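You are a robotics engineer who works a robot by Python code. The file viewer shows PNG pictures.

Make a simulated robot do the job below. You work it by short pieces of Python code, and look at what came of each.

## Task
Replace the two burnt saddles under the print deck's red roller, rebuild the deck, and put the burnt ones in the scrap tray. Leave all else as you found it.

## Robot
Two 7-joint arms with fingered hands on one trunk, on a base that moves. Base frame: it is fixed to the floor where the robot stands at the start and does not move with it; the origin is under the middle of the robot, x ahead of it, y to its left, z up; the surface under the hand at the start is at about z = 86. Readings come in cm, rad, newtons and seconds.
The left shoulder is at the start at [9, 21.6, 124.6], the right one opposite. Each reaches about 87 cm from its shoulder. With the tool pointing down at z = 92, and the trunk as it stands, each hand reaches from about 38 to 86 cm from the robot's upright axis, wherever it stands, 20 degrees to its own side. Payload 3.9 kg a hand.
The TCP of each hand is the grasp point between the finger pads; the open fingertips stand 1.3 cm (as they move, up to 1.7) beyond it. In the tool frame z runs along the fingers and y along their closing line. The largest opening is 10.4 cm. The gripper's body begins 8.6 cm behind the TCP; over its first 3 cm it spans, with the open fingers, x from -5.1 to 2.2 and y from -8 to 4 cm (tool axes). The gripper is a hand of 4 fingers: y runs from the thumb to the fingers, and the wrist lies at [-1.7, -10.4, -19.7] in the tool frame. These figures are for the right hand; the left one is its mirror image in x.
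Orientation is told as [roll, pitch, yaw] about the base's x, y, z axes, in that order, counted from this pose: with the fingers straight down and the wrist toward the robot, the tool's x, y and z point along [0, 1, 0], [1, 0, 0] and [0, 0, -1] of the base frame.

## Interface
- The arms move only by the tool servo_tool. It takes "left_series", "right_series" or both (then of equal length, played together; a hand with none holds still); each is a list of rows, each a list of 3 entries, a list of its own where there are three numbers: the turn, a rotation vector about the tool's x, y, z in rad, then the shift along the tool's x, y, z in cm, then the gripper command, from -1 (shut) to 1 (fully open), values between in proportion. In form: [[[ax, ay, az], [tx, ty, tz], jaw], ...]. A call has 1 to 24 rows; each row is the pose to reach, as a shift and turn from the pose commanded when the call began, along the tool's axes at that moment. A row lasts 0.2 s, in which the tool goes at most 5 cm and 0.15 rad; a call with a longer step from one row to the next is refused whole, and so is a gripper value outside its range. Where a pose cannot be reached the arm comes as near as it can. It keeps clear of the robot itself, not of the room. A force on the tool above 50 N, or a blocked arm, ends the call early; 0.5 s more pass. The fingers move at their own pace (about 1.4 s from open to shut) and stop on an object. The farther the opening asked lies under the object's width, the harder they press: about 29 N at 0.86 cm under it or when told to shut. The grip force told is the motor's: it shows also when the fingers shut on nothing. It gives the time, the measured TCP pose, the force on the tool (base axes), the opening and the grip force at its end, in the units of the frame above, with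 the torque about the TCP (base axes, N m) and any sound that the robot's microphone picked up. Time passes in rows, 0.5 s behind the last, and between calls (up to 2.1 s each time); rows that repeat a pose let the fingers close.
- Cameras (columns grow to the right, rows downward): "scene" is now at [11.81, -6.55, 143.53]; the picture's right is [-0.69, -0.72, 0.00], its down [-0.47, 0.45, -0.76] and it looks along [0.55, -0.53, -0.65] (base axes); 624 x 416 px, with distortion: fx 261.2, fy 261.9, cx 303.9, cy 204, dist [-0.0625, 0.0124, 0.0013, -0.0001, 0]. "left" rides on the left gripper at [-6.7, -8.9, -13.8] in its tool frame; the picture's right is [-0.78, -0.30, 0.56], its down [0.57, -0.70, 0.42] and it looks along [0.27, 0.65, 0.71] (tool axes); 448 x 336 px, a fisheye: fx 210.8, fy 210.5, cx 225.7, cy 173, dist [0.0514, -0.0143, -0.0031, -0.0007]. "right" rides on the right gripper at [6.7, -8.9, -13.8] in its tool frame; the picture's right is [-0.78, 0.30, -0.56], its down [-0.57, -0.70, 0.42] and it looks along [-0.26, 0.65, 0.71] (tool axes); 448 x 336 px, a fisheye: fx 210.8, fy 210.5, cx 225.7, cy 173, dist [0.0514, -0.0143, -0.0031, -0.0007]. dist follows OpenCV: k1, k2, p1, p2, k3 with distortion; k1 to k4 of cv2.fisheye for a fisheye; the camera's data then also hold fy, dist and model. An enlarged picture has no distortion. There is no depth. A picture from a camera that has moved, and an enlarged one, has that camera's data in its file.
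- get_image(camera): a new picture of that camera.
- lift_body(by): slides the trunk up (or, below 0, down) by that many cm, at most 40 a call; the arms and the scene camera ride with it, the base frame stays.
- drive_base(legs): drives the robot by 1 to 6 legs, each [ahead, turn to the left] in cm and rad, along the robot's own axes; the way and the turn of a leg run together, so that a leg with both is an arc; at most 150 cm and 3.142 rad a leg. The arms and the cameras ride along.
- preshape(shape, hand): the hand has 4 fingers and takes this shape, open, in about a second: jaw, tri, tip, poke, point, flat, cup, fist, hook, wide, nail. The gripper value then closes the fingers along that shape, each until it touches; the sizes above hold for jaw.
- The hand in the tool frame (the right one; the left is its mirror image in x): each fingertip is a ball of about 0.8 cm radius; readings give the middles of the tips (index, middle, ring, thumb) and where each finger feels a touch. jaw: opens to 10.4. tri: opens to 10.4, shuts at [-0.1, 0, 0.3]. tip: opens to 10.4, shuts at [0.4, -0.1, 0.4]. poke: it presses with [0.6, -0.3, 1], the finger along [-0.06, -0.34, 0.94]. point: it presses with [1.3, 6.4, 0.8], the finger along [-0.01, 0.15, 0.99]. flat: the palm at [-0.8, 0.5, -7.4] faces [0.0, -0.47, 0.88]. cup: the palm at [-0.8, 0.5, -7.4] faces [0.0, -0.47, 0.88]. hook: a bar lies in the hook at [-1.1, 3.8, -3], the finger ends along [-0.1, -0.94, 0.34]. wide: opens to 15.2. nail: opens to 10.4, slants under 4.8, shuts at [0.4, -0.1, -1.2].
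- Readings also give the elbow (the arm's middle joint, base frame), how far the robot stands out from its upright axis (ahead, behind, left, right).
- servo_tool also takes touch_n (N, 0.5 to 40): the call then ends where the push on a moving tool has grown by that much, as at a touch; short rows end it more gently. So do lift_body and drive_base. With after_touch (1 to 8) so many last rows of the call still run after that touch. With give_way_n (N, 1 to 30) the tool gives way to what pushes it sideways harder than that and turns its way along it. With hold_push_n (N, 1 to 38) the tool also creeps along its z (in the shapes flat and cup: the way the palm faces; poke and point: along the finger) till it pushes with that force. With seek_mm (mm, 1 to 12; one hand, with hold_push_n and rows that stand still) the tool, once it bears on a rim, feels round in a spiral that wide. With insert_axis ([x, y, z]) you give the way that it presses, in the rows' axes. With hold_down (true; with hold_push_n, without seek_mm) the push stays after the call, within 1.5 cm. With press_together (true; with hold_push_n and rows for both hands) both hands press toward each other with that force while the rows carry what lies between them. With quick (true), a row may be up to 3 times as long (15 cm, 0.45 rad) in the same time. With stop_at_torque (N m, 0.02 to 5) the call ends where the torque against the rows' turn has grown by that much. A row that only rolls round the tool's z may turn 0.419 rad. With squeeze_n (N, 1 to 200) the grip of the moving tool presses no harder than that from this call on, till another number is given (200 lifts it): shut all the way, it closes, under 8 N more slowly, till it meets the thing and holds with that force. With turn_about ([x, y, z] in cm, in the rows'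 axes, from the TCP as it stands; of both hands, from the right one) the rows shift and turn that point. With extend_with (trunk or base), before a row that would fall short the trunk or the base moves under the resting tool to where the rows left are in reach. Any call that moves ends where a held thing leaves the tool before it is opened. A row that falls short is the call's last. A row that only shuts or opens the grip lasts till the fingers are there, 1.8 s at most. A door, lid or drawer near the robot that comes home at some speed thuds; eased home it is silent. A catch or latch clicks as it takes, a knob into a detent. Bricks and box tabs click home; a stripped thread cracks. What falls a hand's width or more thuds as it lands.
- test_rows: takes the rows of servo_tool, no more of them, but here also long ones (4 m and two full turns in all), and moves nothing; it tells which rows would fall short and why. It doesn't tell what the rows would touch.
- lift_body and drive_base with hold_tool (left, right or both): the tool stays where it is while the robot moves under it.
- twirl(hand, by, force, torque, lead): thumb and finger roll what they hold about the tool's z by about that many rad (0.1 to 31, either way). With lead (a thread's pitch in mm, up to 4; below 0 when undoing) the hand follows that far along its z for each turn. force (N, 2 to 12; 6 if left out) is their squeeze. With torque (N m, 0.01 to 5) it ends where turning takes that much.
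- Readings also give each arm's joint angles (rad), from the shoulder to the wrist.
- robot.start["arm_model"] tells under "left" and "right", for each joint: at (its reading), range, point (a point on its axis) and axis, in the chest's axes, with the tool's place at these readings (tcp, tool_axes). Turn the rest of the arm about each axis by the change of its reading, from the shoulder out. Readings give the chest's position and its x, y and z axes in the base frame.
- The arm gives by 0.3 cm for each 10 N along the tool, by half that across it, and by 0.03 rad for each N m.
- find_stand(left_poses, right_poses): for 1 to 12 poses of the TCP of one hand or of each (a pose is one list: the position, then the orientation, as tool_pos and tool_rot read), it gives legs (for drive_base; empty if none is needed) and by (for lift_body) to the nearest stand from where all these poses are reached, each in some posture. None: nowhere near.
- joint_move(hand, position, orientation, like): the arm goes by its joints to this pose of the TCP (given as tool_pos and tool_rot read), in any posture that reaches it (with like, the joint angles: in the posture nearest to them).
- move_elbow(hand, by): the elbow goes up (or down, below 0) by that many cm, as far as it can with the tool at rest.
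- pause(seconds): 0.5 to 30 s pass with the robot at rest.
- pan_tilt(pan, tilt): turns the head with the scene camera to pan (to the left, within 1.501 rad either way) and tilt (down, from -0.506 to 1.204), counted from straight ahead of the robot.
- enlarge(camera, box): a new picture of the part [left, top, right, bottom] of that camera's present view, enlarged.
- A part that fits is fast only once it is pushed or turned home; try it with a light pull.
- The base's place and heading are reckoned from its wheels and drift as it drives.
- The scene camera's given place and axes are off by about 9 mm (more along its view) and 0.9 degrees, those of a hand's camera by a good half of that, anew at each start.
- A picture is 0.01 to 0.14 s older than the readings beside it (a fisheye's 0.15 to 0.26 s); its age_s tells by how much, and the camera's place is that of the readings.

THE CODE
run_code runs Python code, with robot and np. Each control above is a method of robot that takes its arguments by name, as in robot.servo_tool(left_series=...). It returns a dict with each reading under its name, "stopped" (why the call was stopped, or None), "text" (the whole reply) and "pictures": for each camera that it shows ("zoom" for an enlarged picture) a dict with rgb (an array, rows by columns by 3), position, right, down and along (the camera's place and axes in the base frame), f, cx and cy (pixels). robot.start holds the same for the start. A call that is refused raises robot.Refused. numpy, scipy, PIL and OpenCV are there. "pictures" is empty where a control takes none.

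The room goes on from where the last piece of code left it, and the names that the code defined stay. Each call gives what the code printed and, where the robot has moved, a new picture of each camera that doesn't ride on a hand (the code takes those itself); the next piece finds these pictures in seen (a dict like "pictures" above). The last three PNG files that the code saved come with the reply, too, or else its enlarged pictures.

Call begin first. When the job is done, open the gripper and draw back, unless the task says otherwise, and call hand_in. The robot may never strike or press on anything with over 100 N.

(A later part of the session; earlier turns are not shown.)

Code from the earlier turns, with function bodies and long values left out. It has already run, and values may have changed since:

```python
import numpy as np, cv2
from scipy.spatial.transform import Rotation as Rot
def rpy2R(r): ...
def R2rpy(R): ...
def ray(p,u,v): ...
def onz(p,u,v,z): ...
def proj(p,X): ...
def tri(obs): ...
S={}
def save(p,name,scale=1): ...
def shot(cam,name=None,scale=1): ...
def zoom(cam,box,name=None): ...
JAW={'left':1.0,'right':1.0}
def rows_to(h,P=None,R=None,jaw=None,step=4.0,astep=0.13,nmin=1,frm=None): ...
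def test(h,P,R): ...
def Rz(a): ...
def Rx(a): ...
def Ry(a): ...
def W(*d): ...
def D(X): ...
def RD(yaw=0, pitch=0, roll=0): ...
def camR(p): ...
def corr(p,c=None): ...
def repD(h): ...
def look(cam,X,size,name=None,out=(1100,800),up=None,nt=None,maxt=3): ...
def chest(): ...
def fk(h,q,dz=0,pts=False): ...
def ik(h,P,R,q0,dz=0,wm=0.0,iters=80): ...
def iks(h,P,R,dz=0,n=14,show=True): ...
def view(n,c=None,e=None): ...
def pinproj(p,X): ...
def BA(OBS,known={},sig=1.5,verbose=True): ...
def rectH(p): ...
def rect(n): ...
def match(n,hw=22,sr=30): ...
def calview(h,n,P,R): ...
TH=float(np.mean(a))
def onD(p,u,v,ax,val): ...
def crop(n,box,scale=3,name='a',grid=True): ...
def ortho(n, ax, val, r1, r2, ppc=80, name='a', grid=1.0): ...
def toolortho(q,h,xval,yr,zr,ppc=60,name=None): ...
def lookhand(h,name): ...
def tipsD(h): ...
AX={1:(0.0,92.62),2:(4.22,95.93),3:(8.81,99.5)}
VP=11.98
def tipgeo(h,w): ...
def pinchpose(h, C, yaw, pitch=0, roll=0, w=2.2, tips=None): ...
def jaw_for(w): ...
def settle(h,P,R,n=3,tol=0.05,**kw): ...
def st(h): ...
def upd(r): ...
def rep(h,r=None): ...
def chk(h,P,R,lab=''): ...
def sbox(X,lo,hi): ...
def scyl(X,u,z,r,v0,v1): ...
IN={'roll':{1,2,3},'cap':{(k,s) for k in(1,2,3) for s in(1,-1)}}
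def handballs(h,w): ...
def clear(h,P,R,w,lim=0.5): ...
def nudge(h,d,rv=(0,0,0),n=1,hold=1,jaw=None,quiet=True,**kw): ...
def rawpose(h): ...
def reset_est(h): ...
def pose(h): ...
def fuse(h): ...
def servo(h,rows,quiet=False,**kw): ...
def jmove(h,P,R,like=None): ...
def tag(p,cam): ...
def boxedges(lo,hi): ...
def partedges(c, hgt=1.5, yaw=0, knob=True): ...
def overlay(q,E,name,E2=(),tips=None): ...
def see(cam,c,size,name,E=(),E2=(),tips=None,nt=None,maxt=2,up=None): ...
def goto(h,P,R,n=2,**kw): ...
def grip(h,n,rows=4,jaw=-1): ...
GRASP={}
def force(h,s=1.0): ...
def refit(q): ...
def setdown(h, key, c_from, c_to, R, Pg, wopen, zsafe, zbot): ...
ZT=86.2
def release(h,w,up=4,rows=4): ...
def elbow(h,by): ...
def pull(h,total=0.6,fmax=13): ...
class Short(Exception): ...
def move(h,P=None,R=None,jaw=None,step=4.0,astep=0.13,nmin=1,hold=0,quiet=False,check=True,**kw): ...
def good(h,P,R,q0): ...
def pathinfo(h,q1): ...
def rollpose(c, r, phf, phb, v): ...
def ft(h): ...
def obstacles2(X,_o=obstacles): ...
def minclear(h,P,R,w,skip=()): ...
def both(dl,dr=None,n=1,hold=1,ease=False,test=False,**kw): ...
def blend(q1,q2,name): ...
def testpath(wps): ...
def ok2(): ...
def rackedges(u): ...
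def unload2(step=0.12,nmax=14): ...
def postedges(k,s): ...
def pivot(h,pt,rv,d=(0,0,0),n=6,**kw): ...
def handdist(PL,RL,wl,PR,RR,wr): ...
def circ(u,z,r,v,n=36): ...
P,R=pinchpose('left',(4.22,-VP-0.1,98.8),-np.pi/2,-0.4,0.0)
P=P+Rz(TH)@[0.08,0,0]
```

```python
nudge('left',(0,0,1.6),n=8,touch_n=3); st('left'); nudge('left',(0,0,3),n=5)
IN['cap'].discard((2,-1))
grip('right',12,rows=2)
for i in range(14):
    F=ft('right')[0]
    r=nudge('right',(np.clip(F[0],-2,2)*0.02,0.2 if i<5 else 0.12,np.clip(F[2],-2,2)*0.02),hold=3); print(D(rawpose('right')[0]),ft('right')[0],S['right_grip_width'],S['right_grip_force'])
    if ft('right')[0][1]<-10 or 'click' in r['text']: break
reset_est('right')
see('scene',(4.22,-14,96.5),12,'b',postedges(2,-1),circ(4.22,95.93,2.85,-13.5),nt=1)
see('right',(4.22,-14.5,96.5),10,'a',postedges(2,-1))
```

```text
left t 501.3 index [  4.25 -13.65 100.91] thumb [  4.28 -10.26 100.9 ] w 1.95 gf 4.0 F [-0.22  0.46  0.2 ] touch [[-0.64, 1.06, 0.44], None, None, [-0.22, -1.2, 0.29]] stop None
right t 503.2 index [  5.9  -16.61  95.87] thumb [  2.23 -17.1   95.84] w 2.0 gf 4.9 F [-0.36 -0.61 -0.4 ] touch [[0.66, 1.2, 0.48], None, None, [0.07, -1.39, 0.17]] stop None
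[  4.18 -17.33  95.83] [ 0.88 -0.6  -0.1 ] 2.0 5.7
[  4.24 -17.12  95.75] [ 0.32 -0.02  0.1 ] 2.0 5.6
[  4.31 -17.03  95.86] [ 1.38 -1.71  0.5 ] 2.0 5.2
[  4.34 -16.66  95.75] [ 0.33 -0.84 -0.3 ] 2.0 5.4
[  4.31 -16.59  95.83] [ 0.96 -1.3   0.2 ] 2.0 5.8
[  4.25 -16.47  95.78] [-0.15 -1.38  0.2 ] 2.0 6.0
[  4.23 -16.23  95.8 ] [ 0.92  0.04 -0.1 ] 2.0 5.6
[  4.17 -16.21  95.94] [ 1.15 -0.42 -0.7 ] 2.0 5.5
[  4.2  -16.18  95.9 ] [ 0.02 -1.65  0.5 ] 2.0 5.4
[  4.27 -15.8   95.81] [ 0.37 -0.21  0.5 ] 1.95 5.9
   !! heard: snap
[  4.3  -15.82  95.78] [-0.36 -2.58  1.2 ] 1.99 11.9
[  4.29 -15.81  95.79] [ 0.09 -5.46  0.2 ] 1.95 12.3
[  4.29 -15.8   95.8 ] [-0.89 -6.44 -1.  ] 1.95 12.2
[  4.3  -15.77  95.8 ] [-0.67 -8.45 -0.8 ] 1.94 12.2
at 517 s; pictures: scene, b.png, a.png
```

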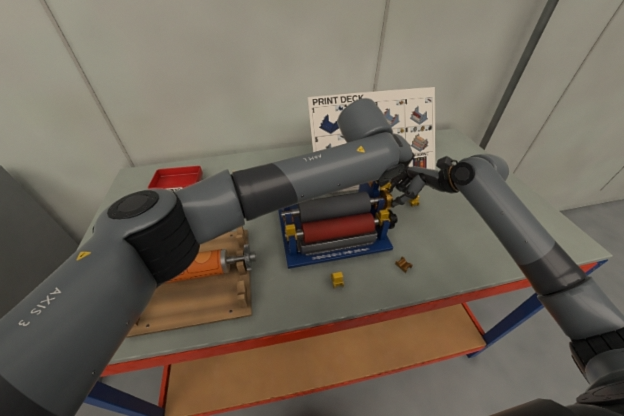

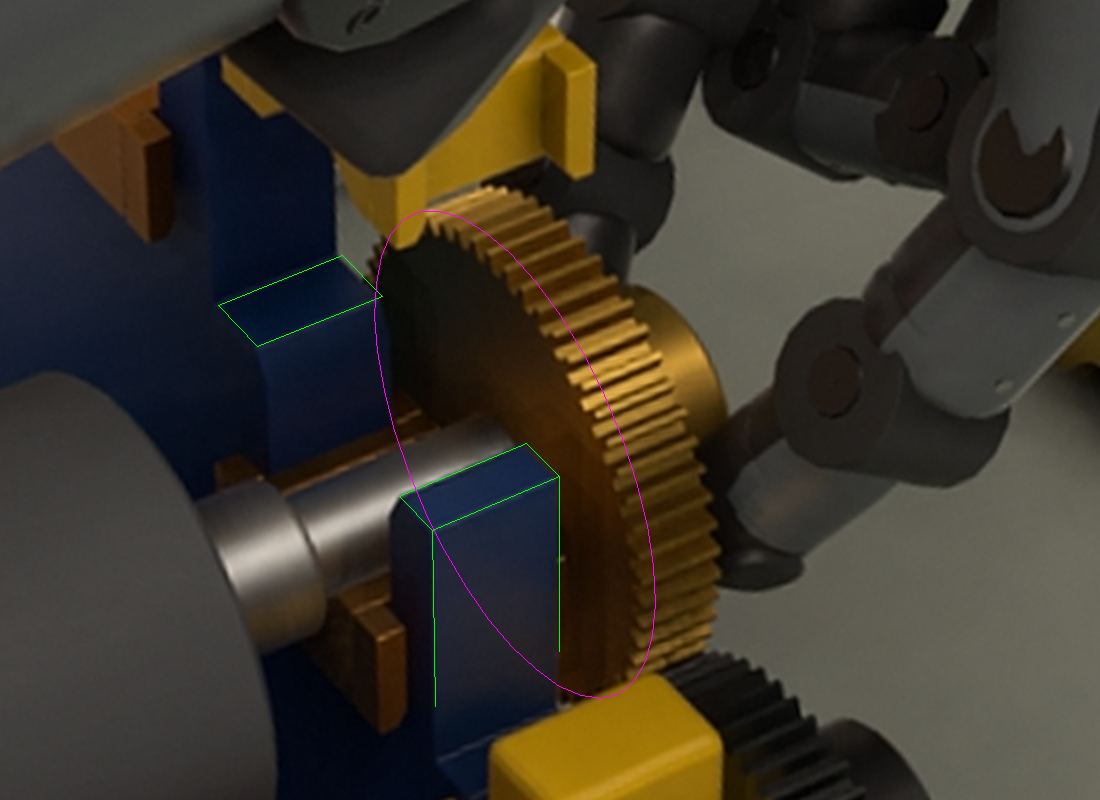

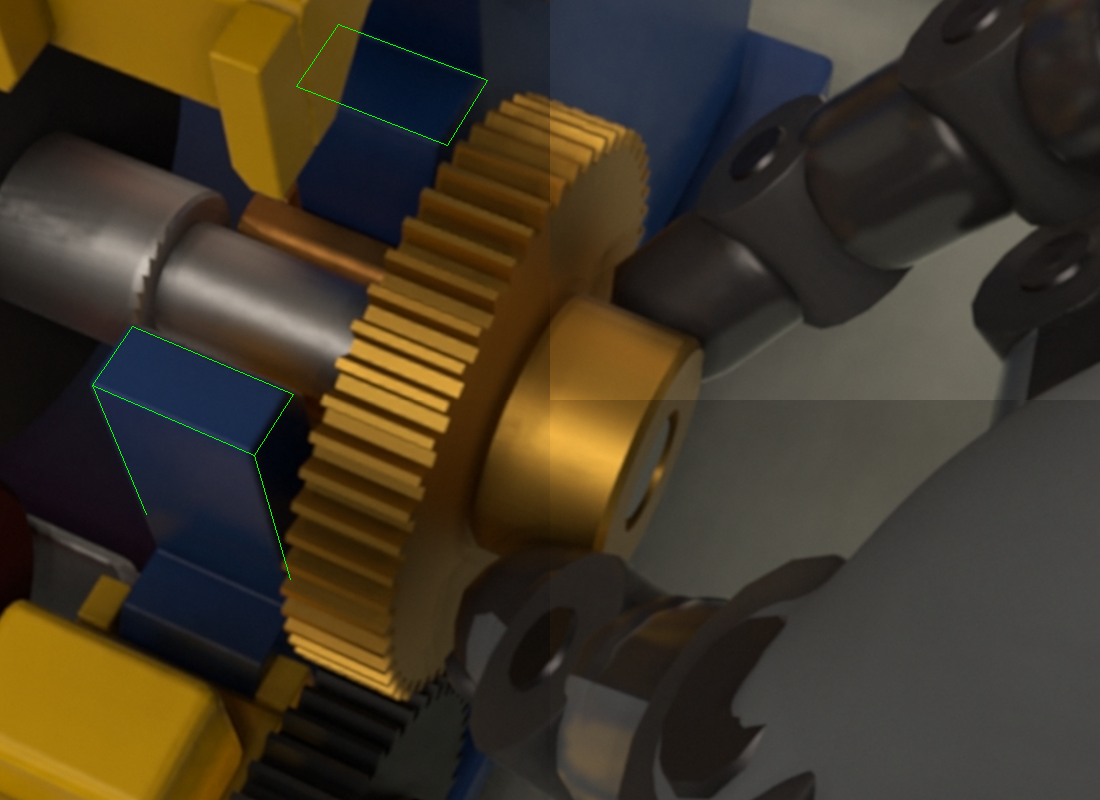

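```python
nudge('right',(0,-0.45,0),n=2,hold=3); print(ft('right')[0]); reset_est('right')
servo('right',[[[0,0,0],[0,0,0],jaw_for(3.5)]]*4,quiet=True); st('right')
nudge('right',(0,-3,1),n=5); move('right',W(0,-27,106),RD(0,-0.15,0.2),quiet=True)
st('left')
setdown('left',(2,-1),(4.22,-VP-0.05),(-11,-5),R,GRASP[(2,-1)]['pose'][0],2.8,104.5,96.0)
repD('left')
see('left',(-11,-5,88),10,'a',partedges(np.array([-11,-5,ZT])),nt=1)
```

```text
[-1.33 -2.42 -0.3 ]
right t 519.6 index [  6.65 -15.17  96.09] thumb [  1.58 -15.28  95.98] w 3.61 gf 0.2 F [-1.19  0.2  -0.3 ] touch None stop None
left t 522.6 index [  4.23 -13.67 103.93] thumb [  4.16 -10.18 103.99] w 1.97 gf 4.4 F [0.72 0.81 0.5 ] touch [[-0.66, 1.03, 0.38], None, None, [-0.14, -1.12, 0.28]] stop None
left t 530.9 D [-10.69  -5.02  89.22] F [0.24 0.27 1.4 ] w 2.07 gf 5.0 touch [[-0.64, 0.94, 0.22], None, None, [-0.12, -1.21, 0.25]] stop stopped in row 17 (left hand): the force on the tool changed by as much as was asked; the commanded pose now lies on the row's line, as far along as the tool got
left t 530.9 index [-11.07  -6.7   88.79] thumb [-10.93  -3.27  88.79] w 2.07 gf 5.0 F [0.24 0.27 1.4 ] touch [[-0.64, 0.94, 0.22], None, None, [-0.12, -1.21, 0.25]] stop stopped in row 17 (left hand): the force on the tool changed by as much as was asked; the commanded pose now lies on the row's line, as far along as the tool got
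dz at touch -0.1496198211882671
left D [-10.69  -5.02  89.22] joints [1.063, 0.3, -1.497, 1.782, 0.346, -0.883, 0.499] elbow [-21.68  40.67 109.16]
at 531 s; pictures: scene, a.png
```

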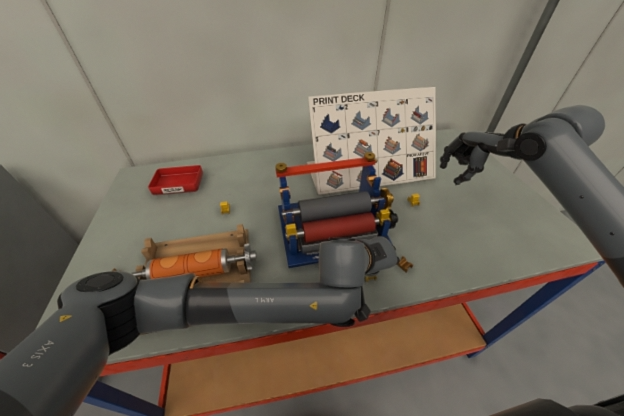

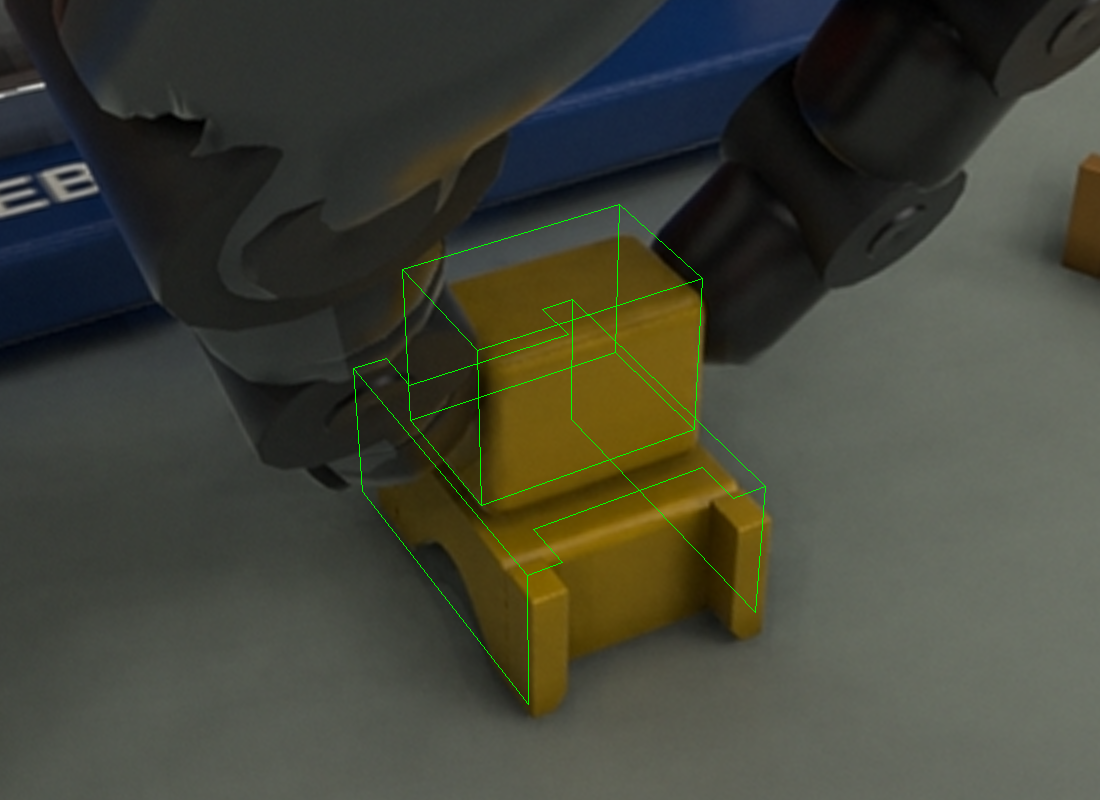

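```python
release('left',3.0)
move('left',W(-8,8,104),quiet=True); move('left',W(12,29,104),RD(-1.0,0,-0.3),quiet=True); repD('left')
upd(robot.preshape(shape='jaw',hand='right')); JAW['right']=jaw_for(6.8)
servo('right',[[[0,0,0],[0,0,0],JAW['right']]]*3,quiet=True,squeeze_n=200)
Pg,Rg,wg=rollpose(AX[2],2.8,176,-26,-2.2); print(D(Pg),R2rpy(Rg),wg)
move('right',W(2,-10,109),Rg,quiet=True); move('right',Pg+[0,0,8],Rg,quiet=True); goto('right',Pg+[0,0,4],Rg); repD('right'); print(tipsD('right'),S['right_grip_width'])
see('left',(4.2,0,98),18,'b',tips='right')
```

```text
left t 532.7 index [-10.98  -7.33  88.71] thumb [-11.06  -2.73  88.68] w 3.14 gf 0.0 F [0.48 0.13 0.4 ] touch None stop None
left D [ 12.    29.06 104.19] joints [1.121, 0.962, -0.906, 1.435, 1.927, -0.927, -0.473] elbow [-24.93  57.19 119.47]
[ 4.14 -2.2  95.56] [-0.    0.26 -0.26] 5.469562405446821
right D [ 4.16 -2.22 99.57] joints [0.754, 0.942, -0.642, 1.901, 0.932, -1.578, 0.878] elbow [-27.87 -24.97 111.97]
[[  7.97  -1.1   98.14]
 [  8.08  -3.35  98.12]
 [  8.17  -5.49  98.58]
 [ -0.    -2.31 100.32]] 6.93
at 547 s; pictures: scene, b.png
```

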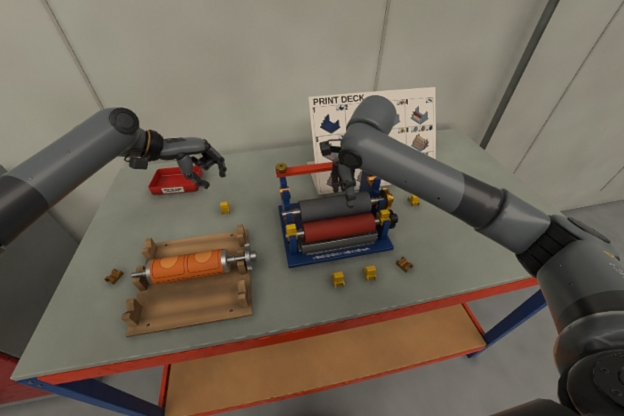

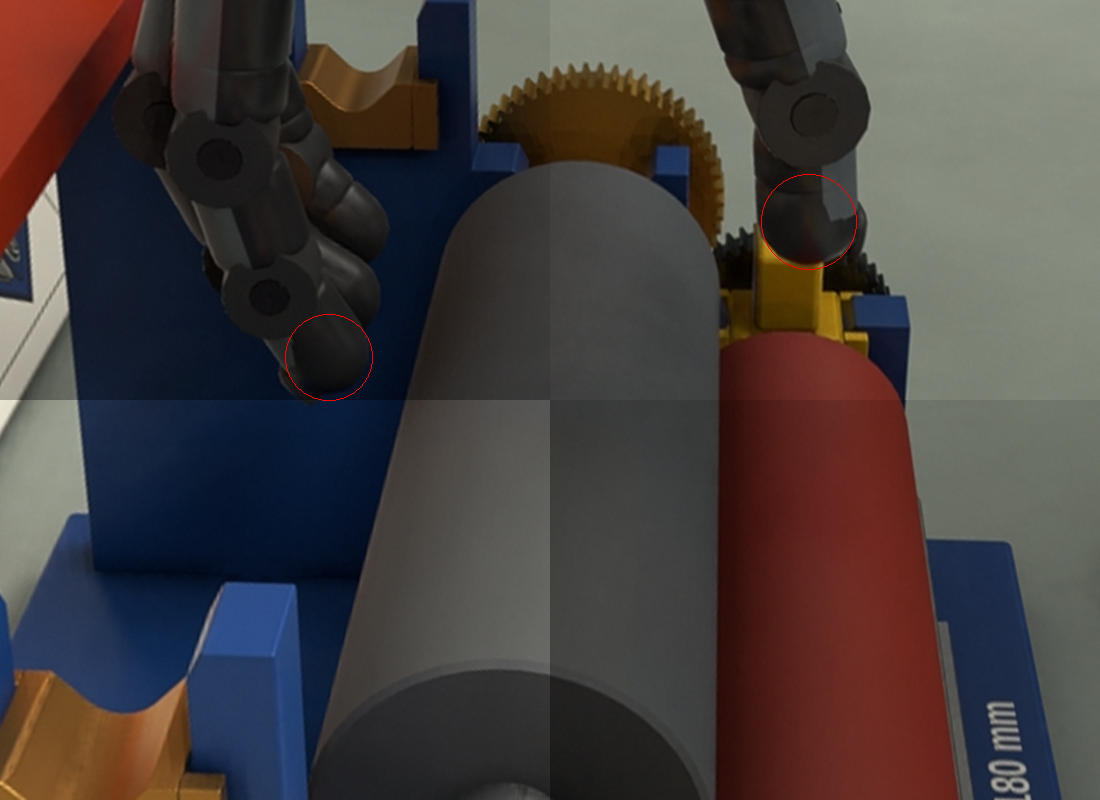

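```python
move('right',Pg,Rg,step=0.25,hold=1,touch_n=2.5); print(tipsD('right'))
grip('right',29,rows=6); print(tipsD('right'),ft('right')); GG=pose('right')
for i in range(7):
    nudge('right',(0,0,0.17),hold=3); print(D(rawpose('right')[0]),*ft('right'),S['right_grip_width'],S['right_grip_force'])
print(S['right_fingertips'],S.get('right_touch'))
see('left',(4.2,6,97),18,'b',tips='right')
see('scene',(4.2,-1,96),36,'a')
```

```text
right t 550.8 D [ 4.18 -2.21 95.54] F [-1.19 -0.21 -0.2 ] w 6.93 gf 0.0 touch None stop None
[[ 7.98 -1.09 94.1 ]
 [ 8.09 -3.34 94.09]
 [ 8.19 -5.48 94.55]
 [ 0.01 -2.3  96.29]]
right t 553.3 index [ 6.98 -1.14 94.29] thumb [ 0.87 -2.3  96.1 ] w 4.24 gf 28.5 F [ 0.39  0.1  -1.2 ] touch [[1.02, 2.53, 0.23], [-1.03, 2.58, 0.18], [-3.17, 2.6, 0.02], [-0.02, -2.79, 0.25]] stop None
[[ 6.98 -1.14 94.29]
 [ 7.01 -3.19 94.27]
 [ 7.3  -5.32 94.65]
 [ 0.87 -2.3  96.1 ]] (array([ 0.39,  0.1 , -1.2 ]), array([0.  , 0.02, 0.05]))
[ 4.22 -2.18 95.35] [-1.24  0.4  -6.5 ] [ 0.02 -0.06  0.03] 4.17 29.2
[ 4.23 -2.16 95.36] [-2.24 -0.9  -8.6 ] [-0.01 -0.01  0.06] 4.19 29.3
[ 4.27 -2.22 95.48] [ -1.66   0.8  -15.  ] [-0.03 -0.02  0.03] 4.18 28.9
[ 4.21 -2.22 95.69] [ -0.58  -0.57 -14.9 ] [-0.04  0.02  0.06] 4.18 28.6
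[ 4.34 -2.22 95.87] [  0.41  -1.55 -17.1 ] [-0.04 -0.02  0.05] 4.18 29.3
[ 4.09 -2.2  96.55] [  0.35  -0.53 -18.4 ] [-0.08  0.01  0.02] 4.13 29.1
[ 4.03 -2.26 96.69] [ -0.81   0.72 -17.2 ] [-0.09  0.04 -0.01] 4.13 29.0
[[1.02, 3.1, 0.42], [-0.99, 3.05, 0.46], [-3.12, 3.23, 0.02], [-0.1, -3.35, 0.27]] [[1.03, 2.56, 0.29], [-1.17, 2.59, 0.15], [-3.18, 2.61, 0.02], [-0.05, -2.74, 0.26]]
at 561 s; pictures: scene, b.png, a.png
```

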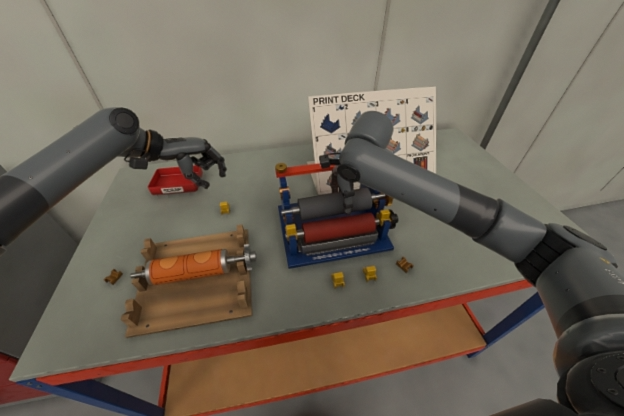

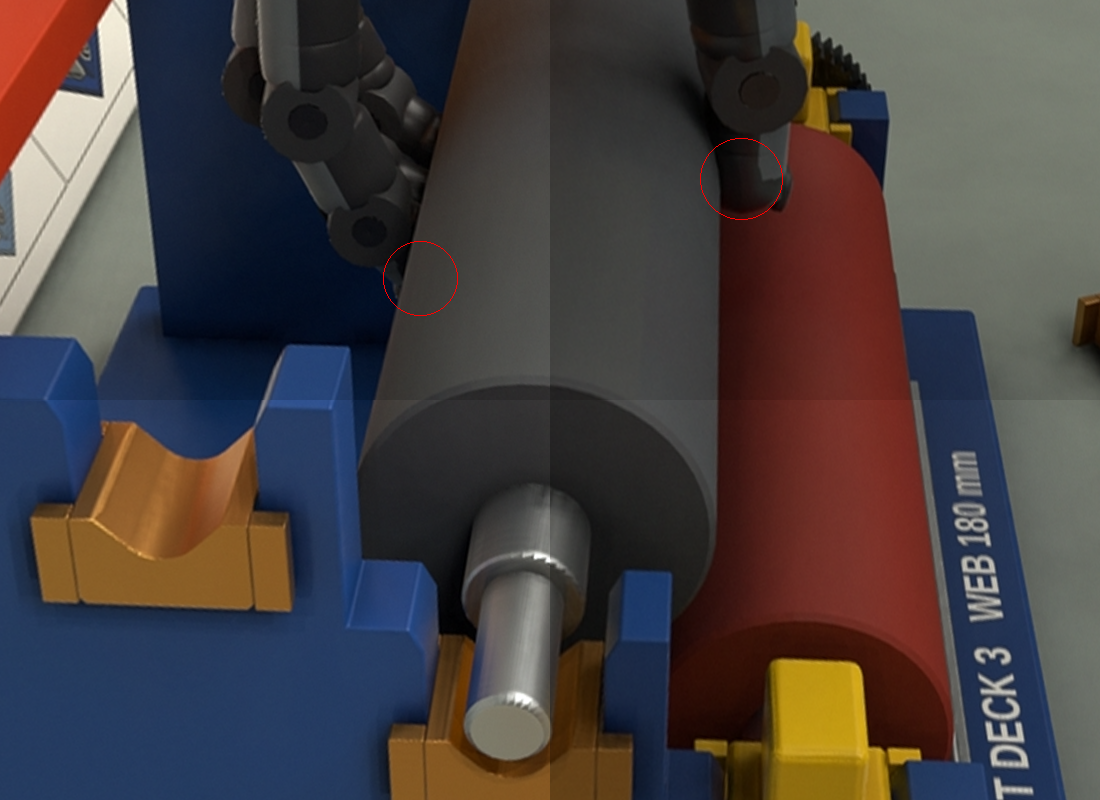

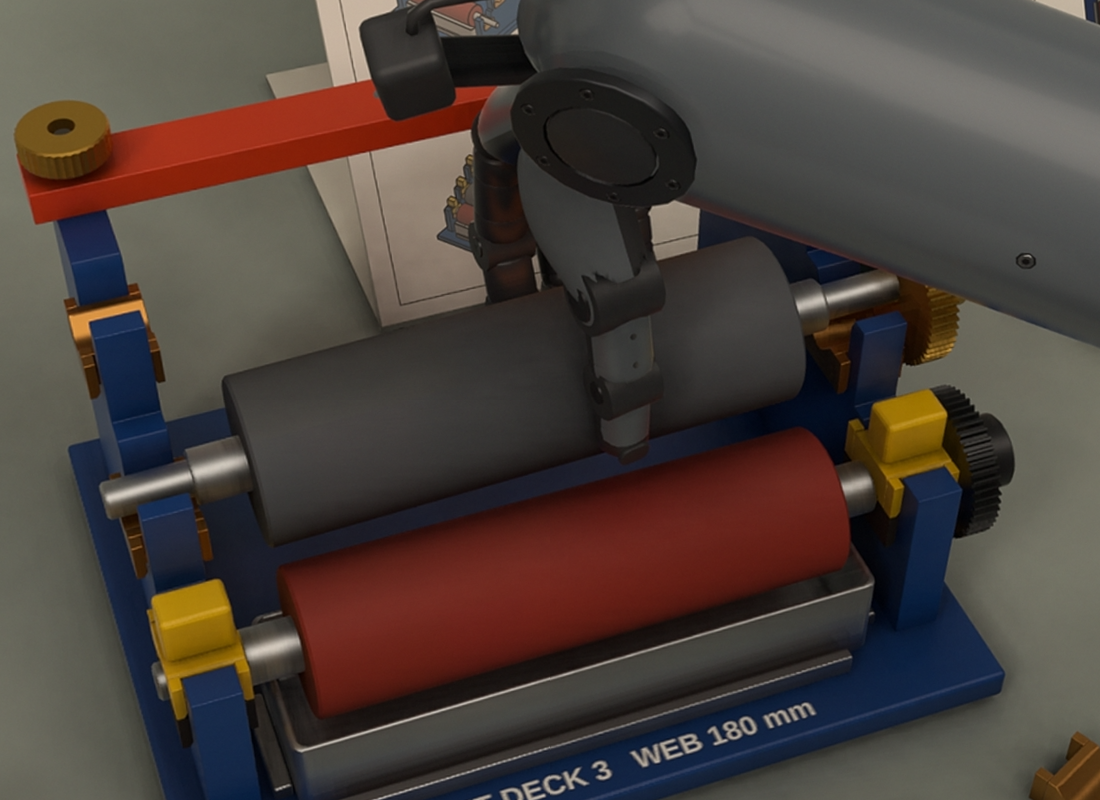

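```python
qa=see('right',(4.2,10,97),14,'a',nt=1)
move('left',W(10,58,108),RD(-0.9,-0.2,-0.2),quiet=True); repD('left')
upd(robot.pause(seconds=5)); st('right')
qa2=see('right',(4.2,10,97),14,'a',nt=1); blend(qa,qa2,'a')
def testpath1(h,wps):
    P,R=pose(h); rows=[]; a=(P,R)
    for Pb,Rb,n in wps:
        rv=Rot.from_matrix(Rb@a[1].T).as_rotvec()
        for i in range(1,n+1):
            Pi=a[0]+(Pb-a[0])*i/n; Ri=Rot.from_rotvec(rv*i/n).as_matrix()@a[1]
            rows.append([Rot.from_matrix(R.T@Ri).as_rotvec().tolist(),(R.T@(Pi-P)).tolist(),-1.0])
        a=(Pb,Rb)
    print(robot.test_rows(**{h+'_series':rows})['text'][:400])
OFFG=Rg.T@(W(4.22,0,95.93)-W(4.2,-2.2,95.5))
def handfor(c,R,off): return W(c)-R@off
Rm=RD(0,0.0)
testpath1('right',[(handfor((4.2,0,101),Rg,OFFG),Rg,2),(handfor((1,0,105),Rg,OFFG),Rg,2),(handfor((1,10,105),Rm,OFFG),Rm,3),(handfor((1,37,105),Rm,OFFG),Rm,8),(handfor((5.5,37,98),Rm,OFFG),Rm,3),(handfor((5.5,37,90.4),Rm,OFFG),Rm,3)])
chk('right',handfor((5.5,37,90.4),Rm,OFFG),Rm); chk('right',handfor((5.5,37,90.4),Rg,OFFG),Rg)
```

```text
left D [ 10.07  58.02 107.94] joints [0.92, 1.349, -0.665, 1.246, 2.173, -1.114, -0.949] elbow [-33.74  64.66 122.5 ]
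right t 568.2 index [ 7.06 -1.19 95.28] thumb [ 0.87 -2.31 97.09] w 4.14 gf 28.9 F [ -0.8    0.31 -18.2 ] touch [[0.95, 2.68, 0.39], [-1.1, 2.54, 0.24], [-3.17, 2.64, -0.04], [-0.04, -2.88, 0.06]] stop None
every row is in reach
right fingertips at the last pose, as now bent (base frame): [[57.8, -20.6, 89.9], [57.3, -22.6, 89.8], [56.8, -24.7, 90.2], [51.4, -19.9, 90.0]]
 right [ 1.2   0.08 -1.31  1.19  0.52 -1.33  1.47] err 0.00 0.000 margin 0.48
 right [ 1.36  0.03 -1.34  0.98  0.97 -1.29  1.3 ] err 0.00 0.000 margin 0.44
at 568 s; pictures: scene, a.png
```

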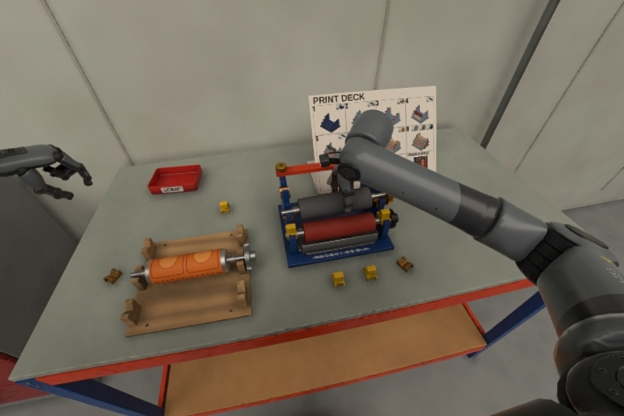

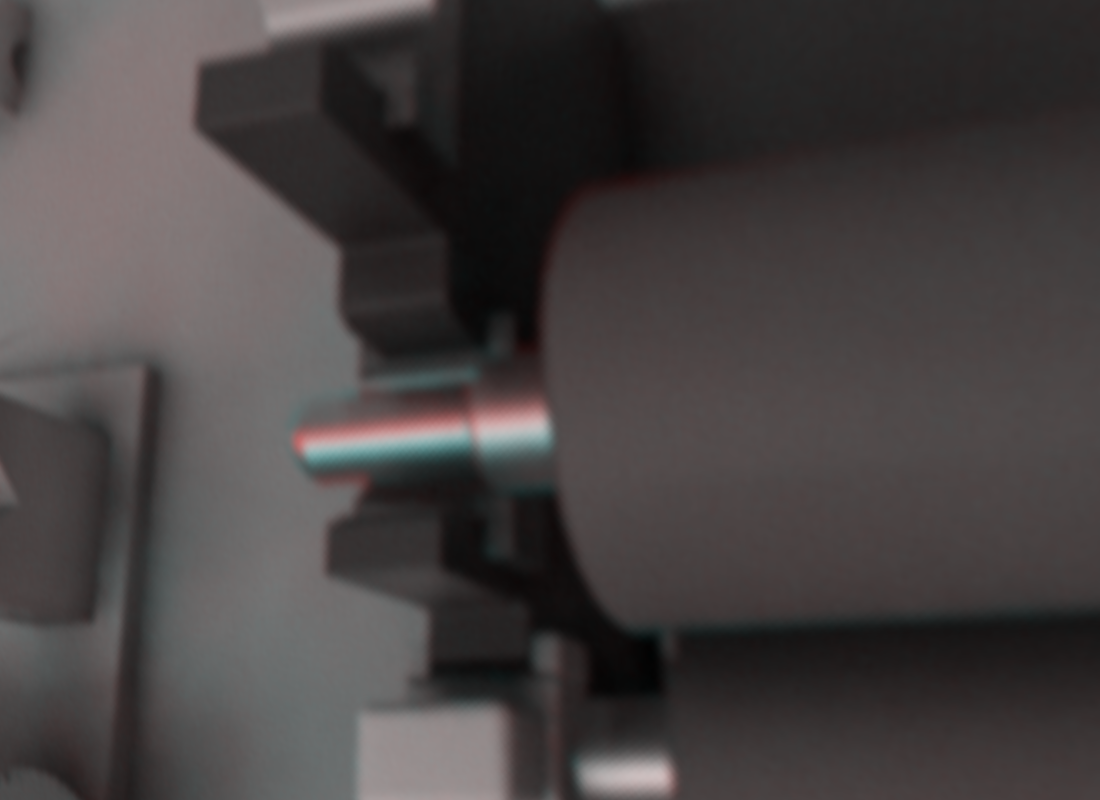

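```python
def unload1(h,step=0.15,nmax=16,thr=-1.5):
    for i in range(nmax):
        F=ft(h)[0]
        if F[2]>thr: return True
        nudge(h,(0,0,-step),hold=3); print('  ',D(rawpose(h)[0]),*ft(h),S[h+'_grip_width'],S[h+'_grip_force'])
        if abs(ft(h)[0][:2]).max()>10: print('side force'); return False
    return False
print(unload1('right'))
servo('right',[[[0,0,0],[0,0,0],jaw_for(6.6)]]*4,quiet=True); st('right'); reset_est('right')
Pg,Rg,wg=rollpose(AX[2],2.8,179,-27,-1.2)
move('right',Pg,Rg,step=0.25,hold=1,touch_n=2.5); print(tipsD('right'))
grip('right',29,rows=6); GG=pose('right')
for i in range(7):
    nudge('right',(0,0,0.17),hold=3); print(D(rawpose('right')[0]),*ft('right'),S['right_grip_width'],S['right_grip_force'])
qa=see('right',(4.2,10,97),14,'a',nt=1); upd(robot.pause(seconds=7)); st('right'); print(ft('right'))
qa2=see('right',(4.2,10,97),14,'a',nt=1); blend(qa,qa2,'a')
```

```text
[ 4.15 -2.37 96.58] [  0.06  -0.61 -17.4 ] [-0.09 -0.02  0.  ] 4.14 29.4
   [ 4.18 -2.24 96.36] [ -0.17  -1.7  -17.3 ] [-0.09 -0.   -0.01] 4.14 28.9
   [ 4.21 -2.17 96.14] [  1.05  -2.82 -18.  ] [-0.04  0.05 -0.01] 4.14 28.8
   [ 4.28 -2.12 96.23] [ -0.25  -1.41 -17.3 ] [ 0.    0.   -0.04] 4.13 28.8
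   [ 3.98 -2.28 96.12] [  0.26  -1.79 -17.9 ] [-0.02  0.03 -0.01] 4.13 29.5
   [ 4.09 -2.25 95.81] [  1.16  -3.21 -17.  ] [0.02 0.01 0.01] 4.13 29.2
   [ 4.09 -2.29 95.66] [  0.34  -1.67 -16.5 ] [-0.01 -0.01  0.01] 4.14 29.1
   [ 4.24 -2.27 95.62] [ -0.03  -1.46 -16.4 ] [ 0.08 -0.02 -0.01] 4.14 28.9
   [ 4.22 -2.27 95.61] [  2.    -2.47 -15.1 ] [0.01 0.02 0.01] 4.14 29.0
   [ 4.22 -2.16 95.63] [  0.33  -1.26 -11.3 ] [0.08 0.01 0.04] 4.09 29.5
   [ 4.22 -2.15 95.62] [ 0.5  -1.52 -7.1 ] [0.07 0.03 0.04] 4.07 29.0
  (est reset right [0.04 0.06 0.53] [ 3.22 -2.86  1.74] )
   [ 4.22 -2.16 95.6 ] [ 0.65 -1.69 -4.3 ] [0.06 0.02 0.03] 4.08 29.2
   [ 4.22 -2.15 95.59] [ 1.42 -2.63 -3.1 ] [0.   0.03 0.06] 4.08 28.8
   [ 4.18 -2.16 95.45] [ 0.43 -3.61  2.1 ] [0.01 0.02 0.09] 4.08 29.4
True
right t 584.3 index [ 7.96 -1.15 94.08] thumb [ 0.04 -2.15 96.19] w 6.45 gf 0.0 F [ 0.46 -0.19 -0.6 ] touch None stop None
right t 585.3 D [ 4.26 -1.97 95.06] F [0.19 0.05 3.5 ] w 6.78 gf 0.0 touch [None, None, None, [0.01, -4.03, 1.02]] stop stopped in row 3 (right hand): the force on the tool changed by as much as was asked; the commanded pose now lies on the row's line, as far along as the tool got
[[ 8.03 -1.   93.74]
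 [ 8.23 -3.07 93.59]
 [ 8.2  -5.28 94.01]
 [ 0.09 -1.96 95.82]]
right t 589.0 index [ 6.92 -0.9  94.03] thumb [ 0.81 -1.99 95.79] w 4.05 gf 29.6 F [2.12 1.38 7.9 ] touch [[0.87, 2.3, 0.31], [-1.12, 2.35, 0.25], [-3.12, 2.42, -0.16], [0.11, -3.39, 0.39]] stop None
[ 4.36 -1.74 95.2 ] [2.   1.46 6.8 ] [ 0.11  0.56 -0.03] 4.01 29.3
[ 4.35 -1.74 95.21] [2.85 0.96 2.8 ] [0.07 0.43 0.  ] 4.0 28.9
[ 4.34 -1.74 95.21] [3.41 1.21 1.6 ] [0.09 0.44 0.  ] 4.0 28.7
[ 4.34 -1.75 95.21] [ 3.58  2.49 -2.2 ] [ 0.09  0.42 -0.03] 4.05 29.3
[ 4.33 -1.75 95.22] [ 4.46  1.9  -6.3 ] [ 0.09  0.29 -0.02] 4.04 28.6
  (est reset right [-0.16 -0.11 -0.67] [-0.17  1.45  0.18] )
[ 4.18 -1.88 95.12] [ 3.47  2.15 -7.5 ] [0.12 0.26 0.02] 4.04 29.1
[ 4.16 -1.88 95.14] [ 3.84  1.53 -9.7 ] [0.1  0.2  0.02] 4.09 29.1
right t 602.3 index [ 6.76 -0.94 94.11] thumb [ 0.78 -1.87 95.84] w 4.09 gf 29.7 F [ 4.33  2.79 -9.7 ] touch [[0.9, 2.37, 0.28], [-1.1, 2.38, 0.23], [-3.17, 2.46, -0.14], [-0.03, -3.11, 0.09]] stop None
(array([ 4.33,  2.79, -9.7 ]), array([0.05, 0.16, 0.04]))
at 602 s; pictures: scene, a.png
```

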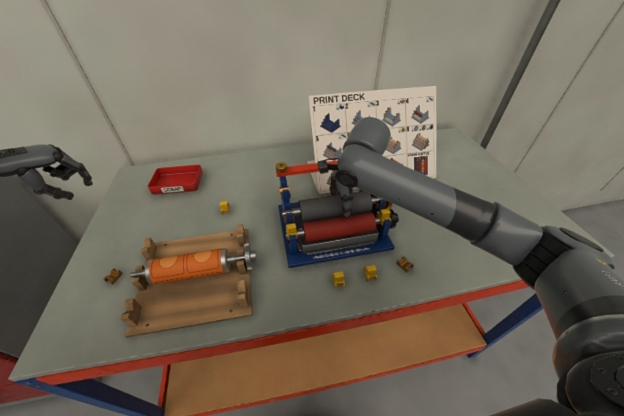

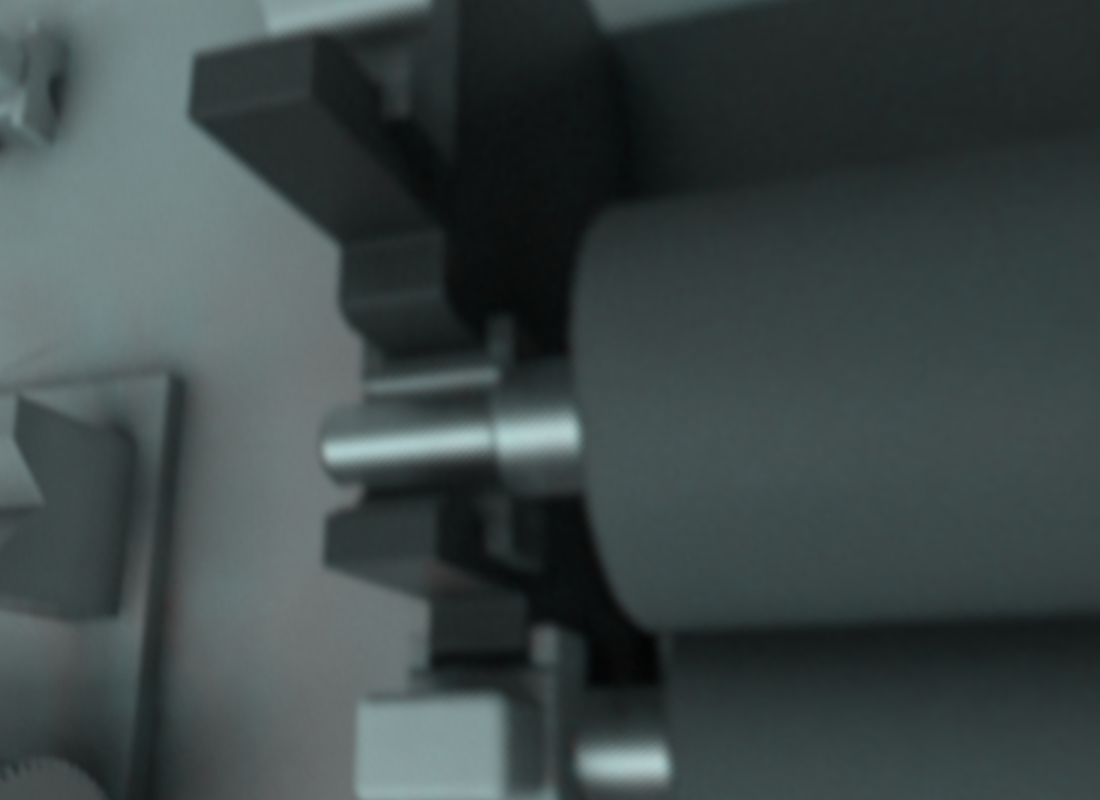

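```python
print(unload1('right',thr=-3))
servo('right',[[[0,0,0],[0,0,0],jaw_for(6.8)]]*4,quiet=True); upd(robot.pause(seconds=1)); reset_est('right'); st('right')
nudge('right',(0,0,1.5),n=4,hold=3); upd(robot.pause(seconds=1)); reset_est('right'); st('right')
Pg,Rg,wg=rollpose(AX[2],2.8,176,-26,-1.2)
goto('right',Pg+[0,0,1.5],Rg); goto('right',Pg+[0,0,1.0],Rg)
move('right',Pg,Rg,step=0.25,hold=1,touch_n=2.5); print(tipsD('right'))
if not S['stopped']:
    grip('right',29,rows=6); GG=pose('right')
    for i in range(7):
        nudge('right',(0,0,0.17),hold=3); print(D(rawpose('right')[0]),*ft('right'),S['right_grip_width'],S['right_grip_force'])
    upd(robot.pause(seconds=1.5)); reset_est('right')
    qa=see('right',(4.2,10,97),14,'a',nt=1); upd(robot.pause(seconds=7)); st('right'); print(ft('right'))
    qa2=see('right',(4.2,10,97),14,'a',nt=1); blend(qa,qa2,'a')
```

```text
[ 4.16 -1.89 95.14] [ 3.58  2.49 -7.1 ] [0.02 0.25 0.05] 4.07 28.7
   [ 4.16 -1.89 95.13] [ 4.15  1.51 -5.1 ] [0.06 0.27 0.01] 4.07 28.9
   [ 4.17 -1.89 95.13] [ 4.08  3.35 -4.3 ] [0.06 0.33 0.03] 4.07 28.8
   [ 4.17 -1.89 95.12] [ 4.09  0.97 -0.1 ] [0.04 0.43 0.05] 4.07 29.1
True
right t 609.2 index [ 8.01 -0.78 93.57] thumb [-0.06 -1.9  95.95] w 6.8 gf 0.0 F [ 0.55  0.25 -0.2 ] touch None stop None
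right t 611.7 index [ 8.19 -0.95 95.32] thumb [ 0.08 -2.07 97.59] w 6.81 gf 0.0 F [0.14 0.66 0.6 ] touch None stop None
right t 615.8 D [ 4.14 -1.18 95.52] F [1.13 0.81 1.  ] w 6.81 gf 0.1 touch None stop None
[[ 8.05 -0.06 94.03]
 [ 8.18 -2.23 93.99]
 [ 8.16 -4.44 94.36]
 [-0.03 -1.21 96.34]]
right t 617.8 index [ 6.95 -0.16 94.38] thumb [ 0.86 -1.23 96.03] w 4.3 gf 29.1 F [-1.31 -0.14  1.1 ] touch [[1.03, 2.61, 0.2], [-1.15, 2.61, 0.18], [-3.13, 2.65, 0.0], [0.02, -2.62, 0.18]] stop None
[ 4.05 -1.17 95.45] [-0.53  1.62 -5.  ] [0.02 0.07 0.04] 4.31 29.3
[ 4.07 -1.17 95.46] [-2.66  1.47 -7.8 ] [0.   0.03 0.03] 4.29 29.3
[ 4.06 -1.14 95.48] [ -1.19   0.2  -12.3 ] [-0.02  0.03  0.04] 4.25 29.1
  (est reset right [ 0.04 -0.01 -0.54] [2.1  1.47 3.21] )
[ 4.14 -1.17 95.47] [ -1.46   0.03 -14.2 ] [-0.02 -0.01  0.03] 4.25 29.4
[ 4.26 -1.29 95.66] [  0.01  -0.41 -15.2 ] [ 0.05 -0.01 -0.03] 4.25 29.6
[ 4.28 -1.29 95.67] [ -0.12   0.07 -17.3 ] [ 0.    0.02 -0.06] 4.26 29.4
[ 4.39 -1.18 95.96] [ -0.84  -0.33 -18.5 ] [0.15 0.05 0.03] 4.26 29.0
right t 632.6 index [ 7.2  -0.17 94.83] thumb [ 1.23 -1.25 96.52] w 4.26 gf 28.8 F [ -0.19  -0.05 -18.  ] touch [[0.97, 2.63, 0.32], [-1.11, 2.74, 0.17], [-3.23, 2.68, 0.04], [0.01, -2.75, 0.2]] stop None
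(array([ -0.19,  -0.05, -18.  ]), array([ 0.1 ,  0.01, -0.01]))
at 633 s; pictures: scene, a.png
```

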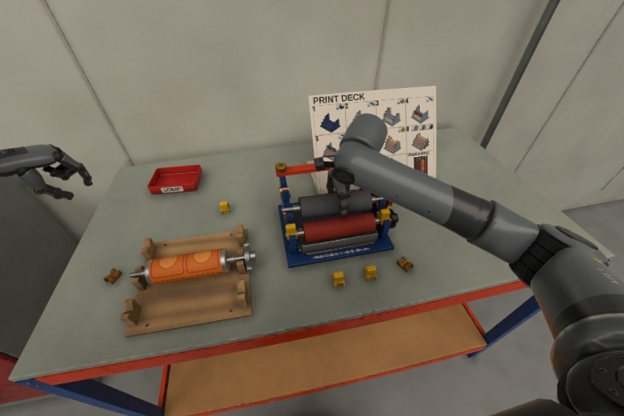

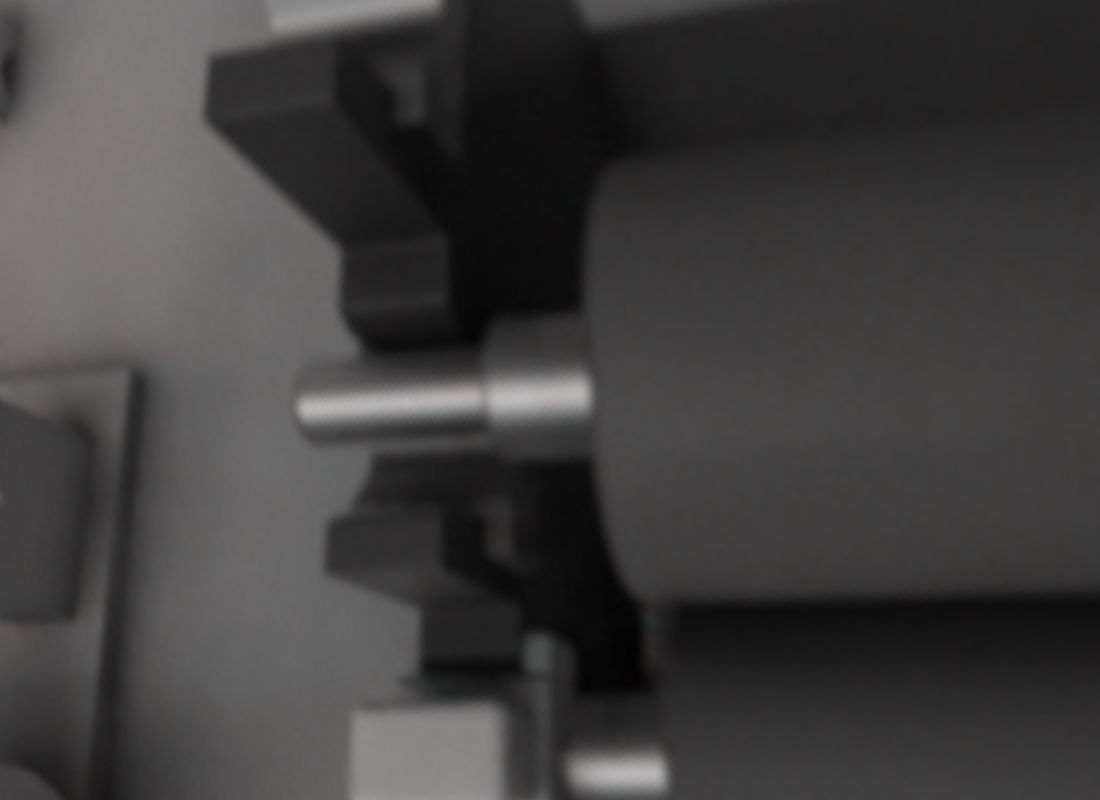

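```python
def glide(h,P,R=None,n=20,**kw):
    p0,r0=pose(h); R=r0 if R is None else R
    d=r0.T@(P-p0); rv=Rot.from_matrix(r0.T@R).as_rotvec()
    ss=0.5-0.5*np.cos(np.pi*np.arange(1,n+1)/n)
    rows=[[(rv*s).tolist(),(d*s).tolist(),float(JAW[h])] for s in ss]
    tx=robot.test_rows(**{h+'_series':rows})['text']
    if not tx.startswith('every'): raise Short(tx)
    r=servo(h,rows+[rows[-1]],quiet=True,**kw); print(D(pose(h)[0]),*ft(h),S[h+'_grip_width'],S[h+'_grip_force'],r['stopped'] or '')
    return r
OFFG=Rg.T@(W(4.22,0,95.93)-W(4.12,-1.18,95.5))
for c,n in [((4.2,0,98),8),((4.1,0,101),8),((1,0,105),12)]:
    if not S['stopped']: glide('right',handfor(c,Rg,OFFG),Rg,n=n,touch_n=6)
def rolledges(c,r,gr):
    u,v,z=c; return circ(u,z,r,v+9)+circ(u,z,r,v-9)+circ(u,z,.6,v+13.35)+circ(u,z,gr,v-13.3)
see('scene',(1,-1,105),38,'a',rolledges((1,0,105),2.8,2.85))
```

```text
(est reset right [-0.24 -0.01  0.66] [-0.97 -3.15 -4.36] )
[ 3.86 -1.19 98.23] [  0.07   0.12 -17.7 ] [0.11 0.04 0.  ] 4.23 29.0 
[  4.08  -1.13 100.56] [  0.05  -0.19 -17.6 ] [ 0.09 -0.01  0.02] 4.23 28.9 
[  0.88  -1.19 104.58] [ -0.08   0.7  -17.6 ] [ 0.11 -0.02 -0.01] 4.23 29.4
at 640 s; pictures: scene, a.png
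```

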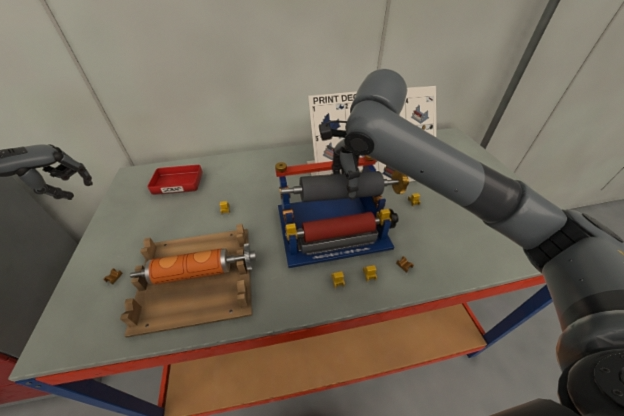

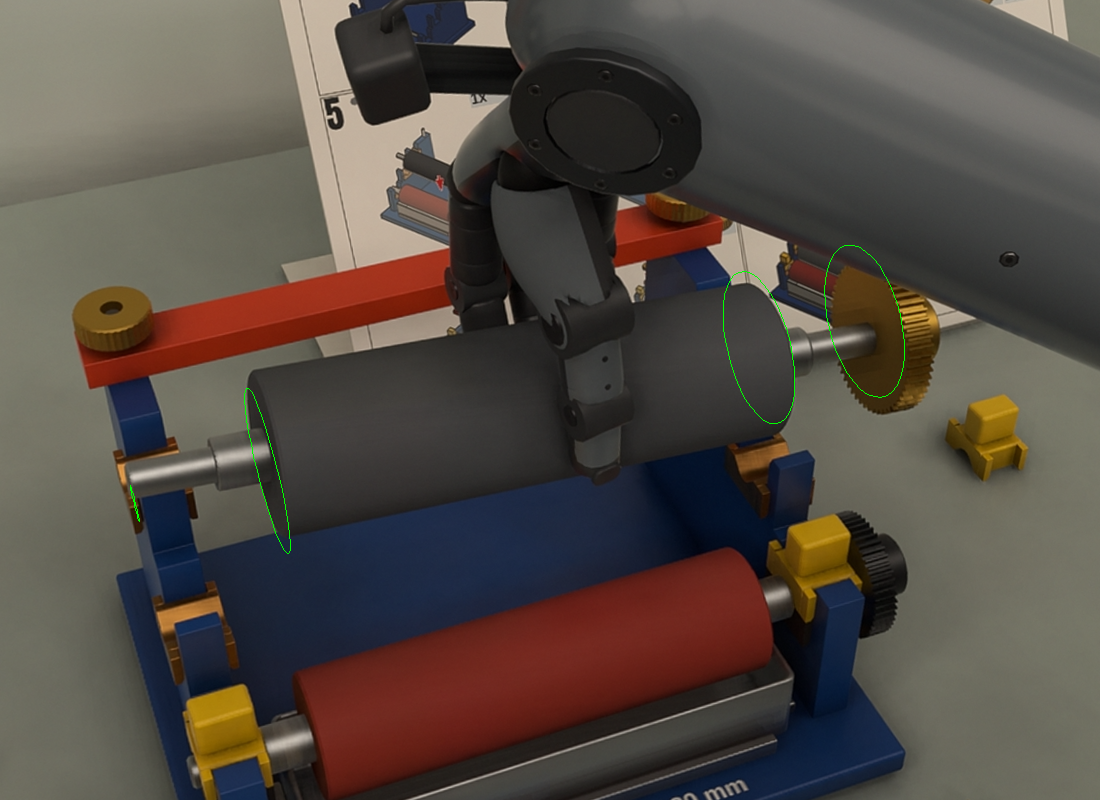

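```python
q1=see('scene',(1,12,105),10,'a',circ(1,105,.6,13.35),nt=1)
q2=see('right',(1,12,105),10,'b',circ(1,105,.6,13.35),nt=1)
q3=see('left',(1,12,105),14,'c',circ(1,105,.6,13.35),nt=1)
```

```text
at 640 s; pictures: a.png, b.png, c.png
```

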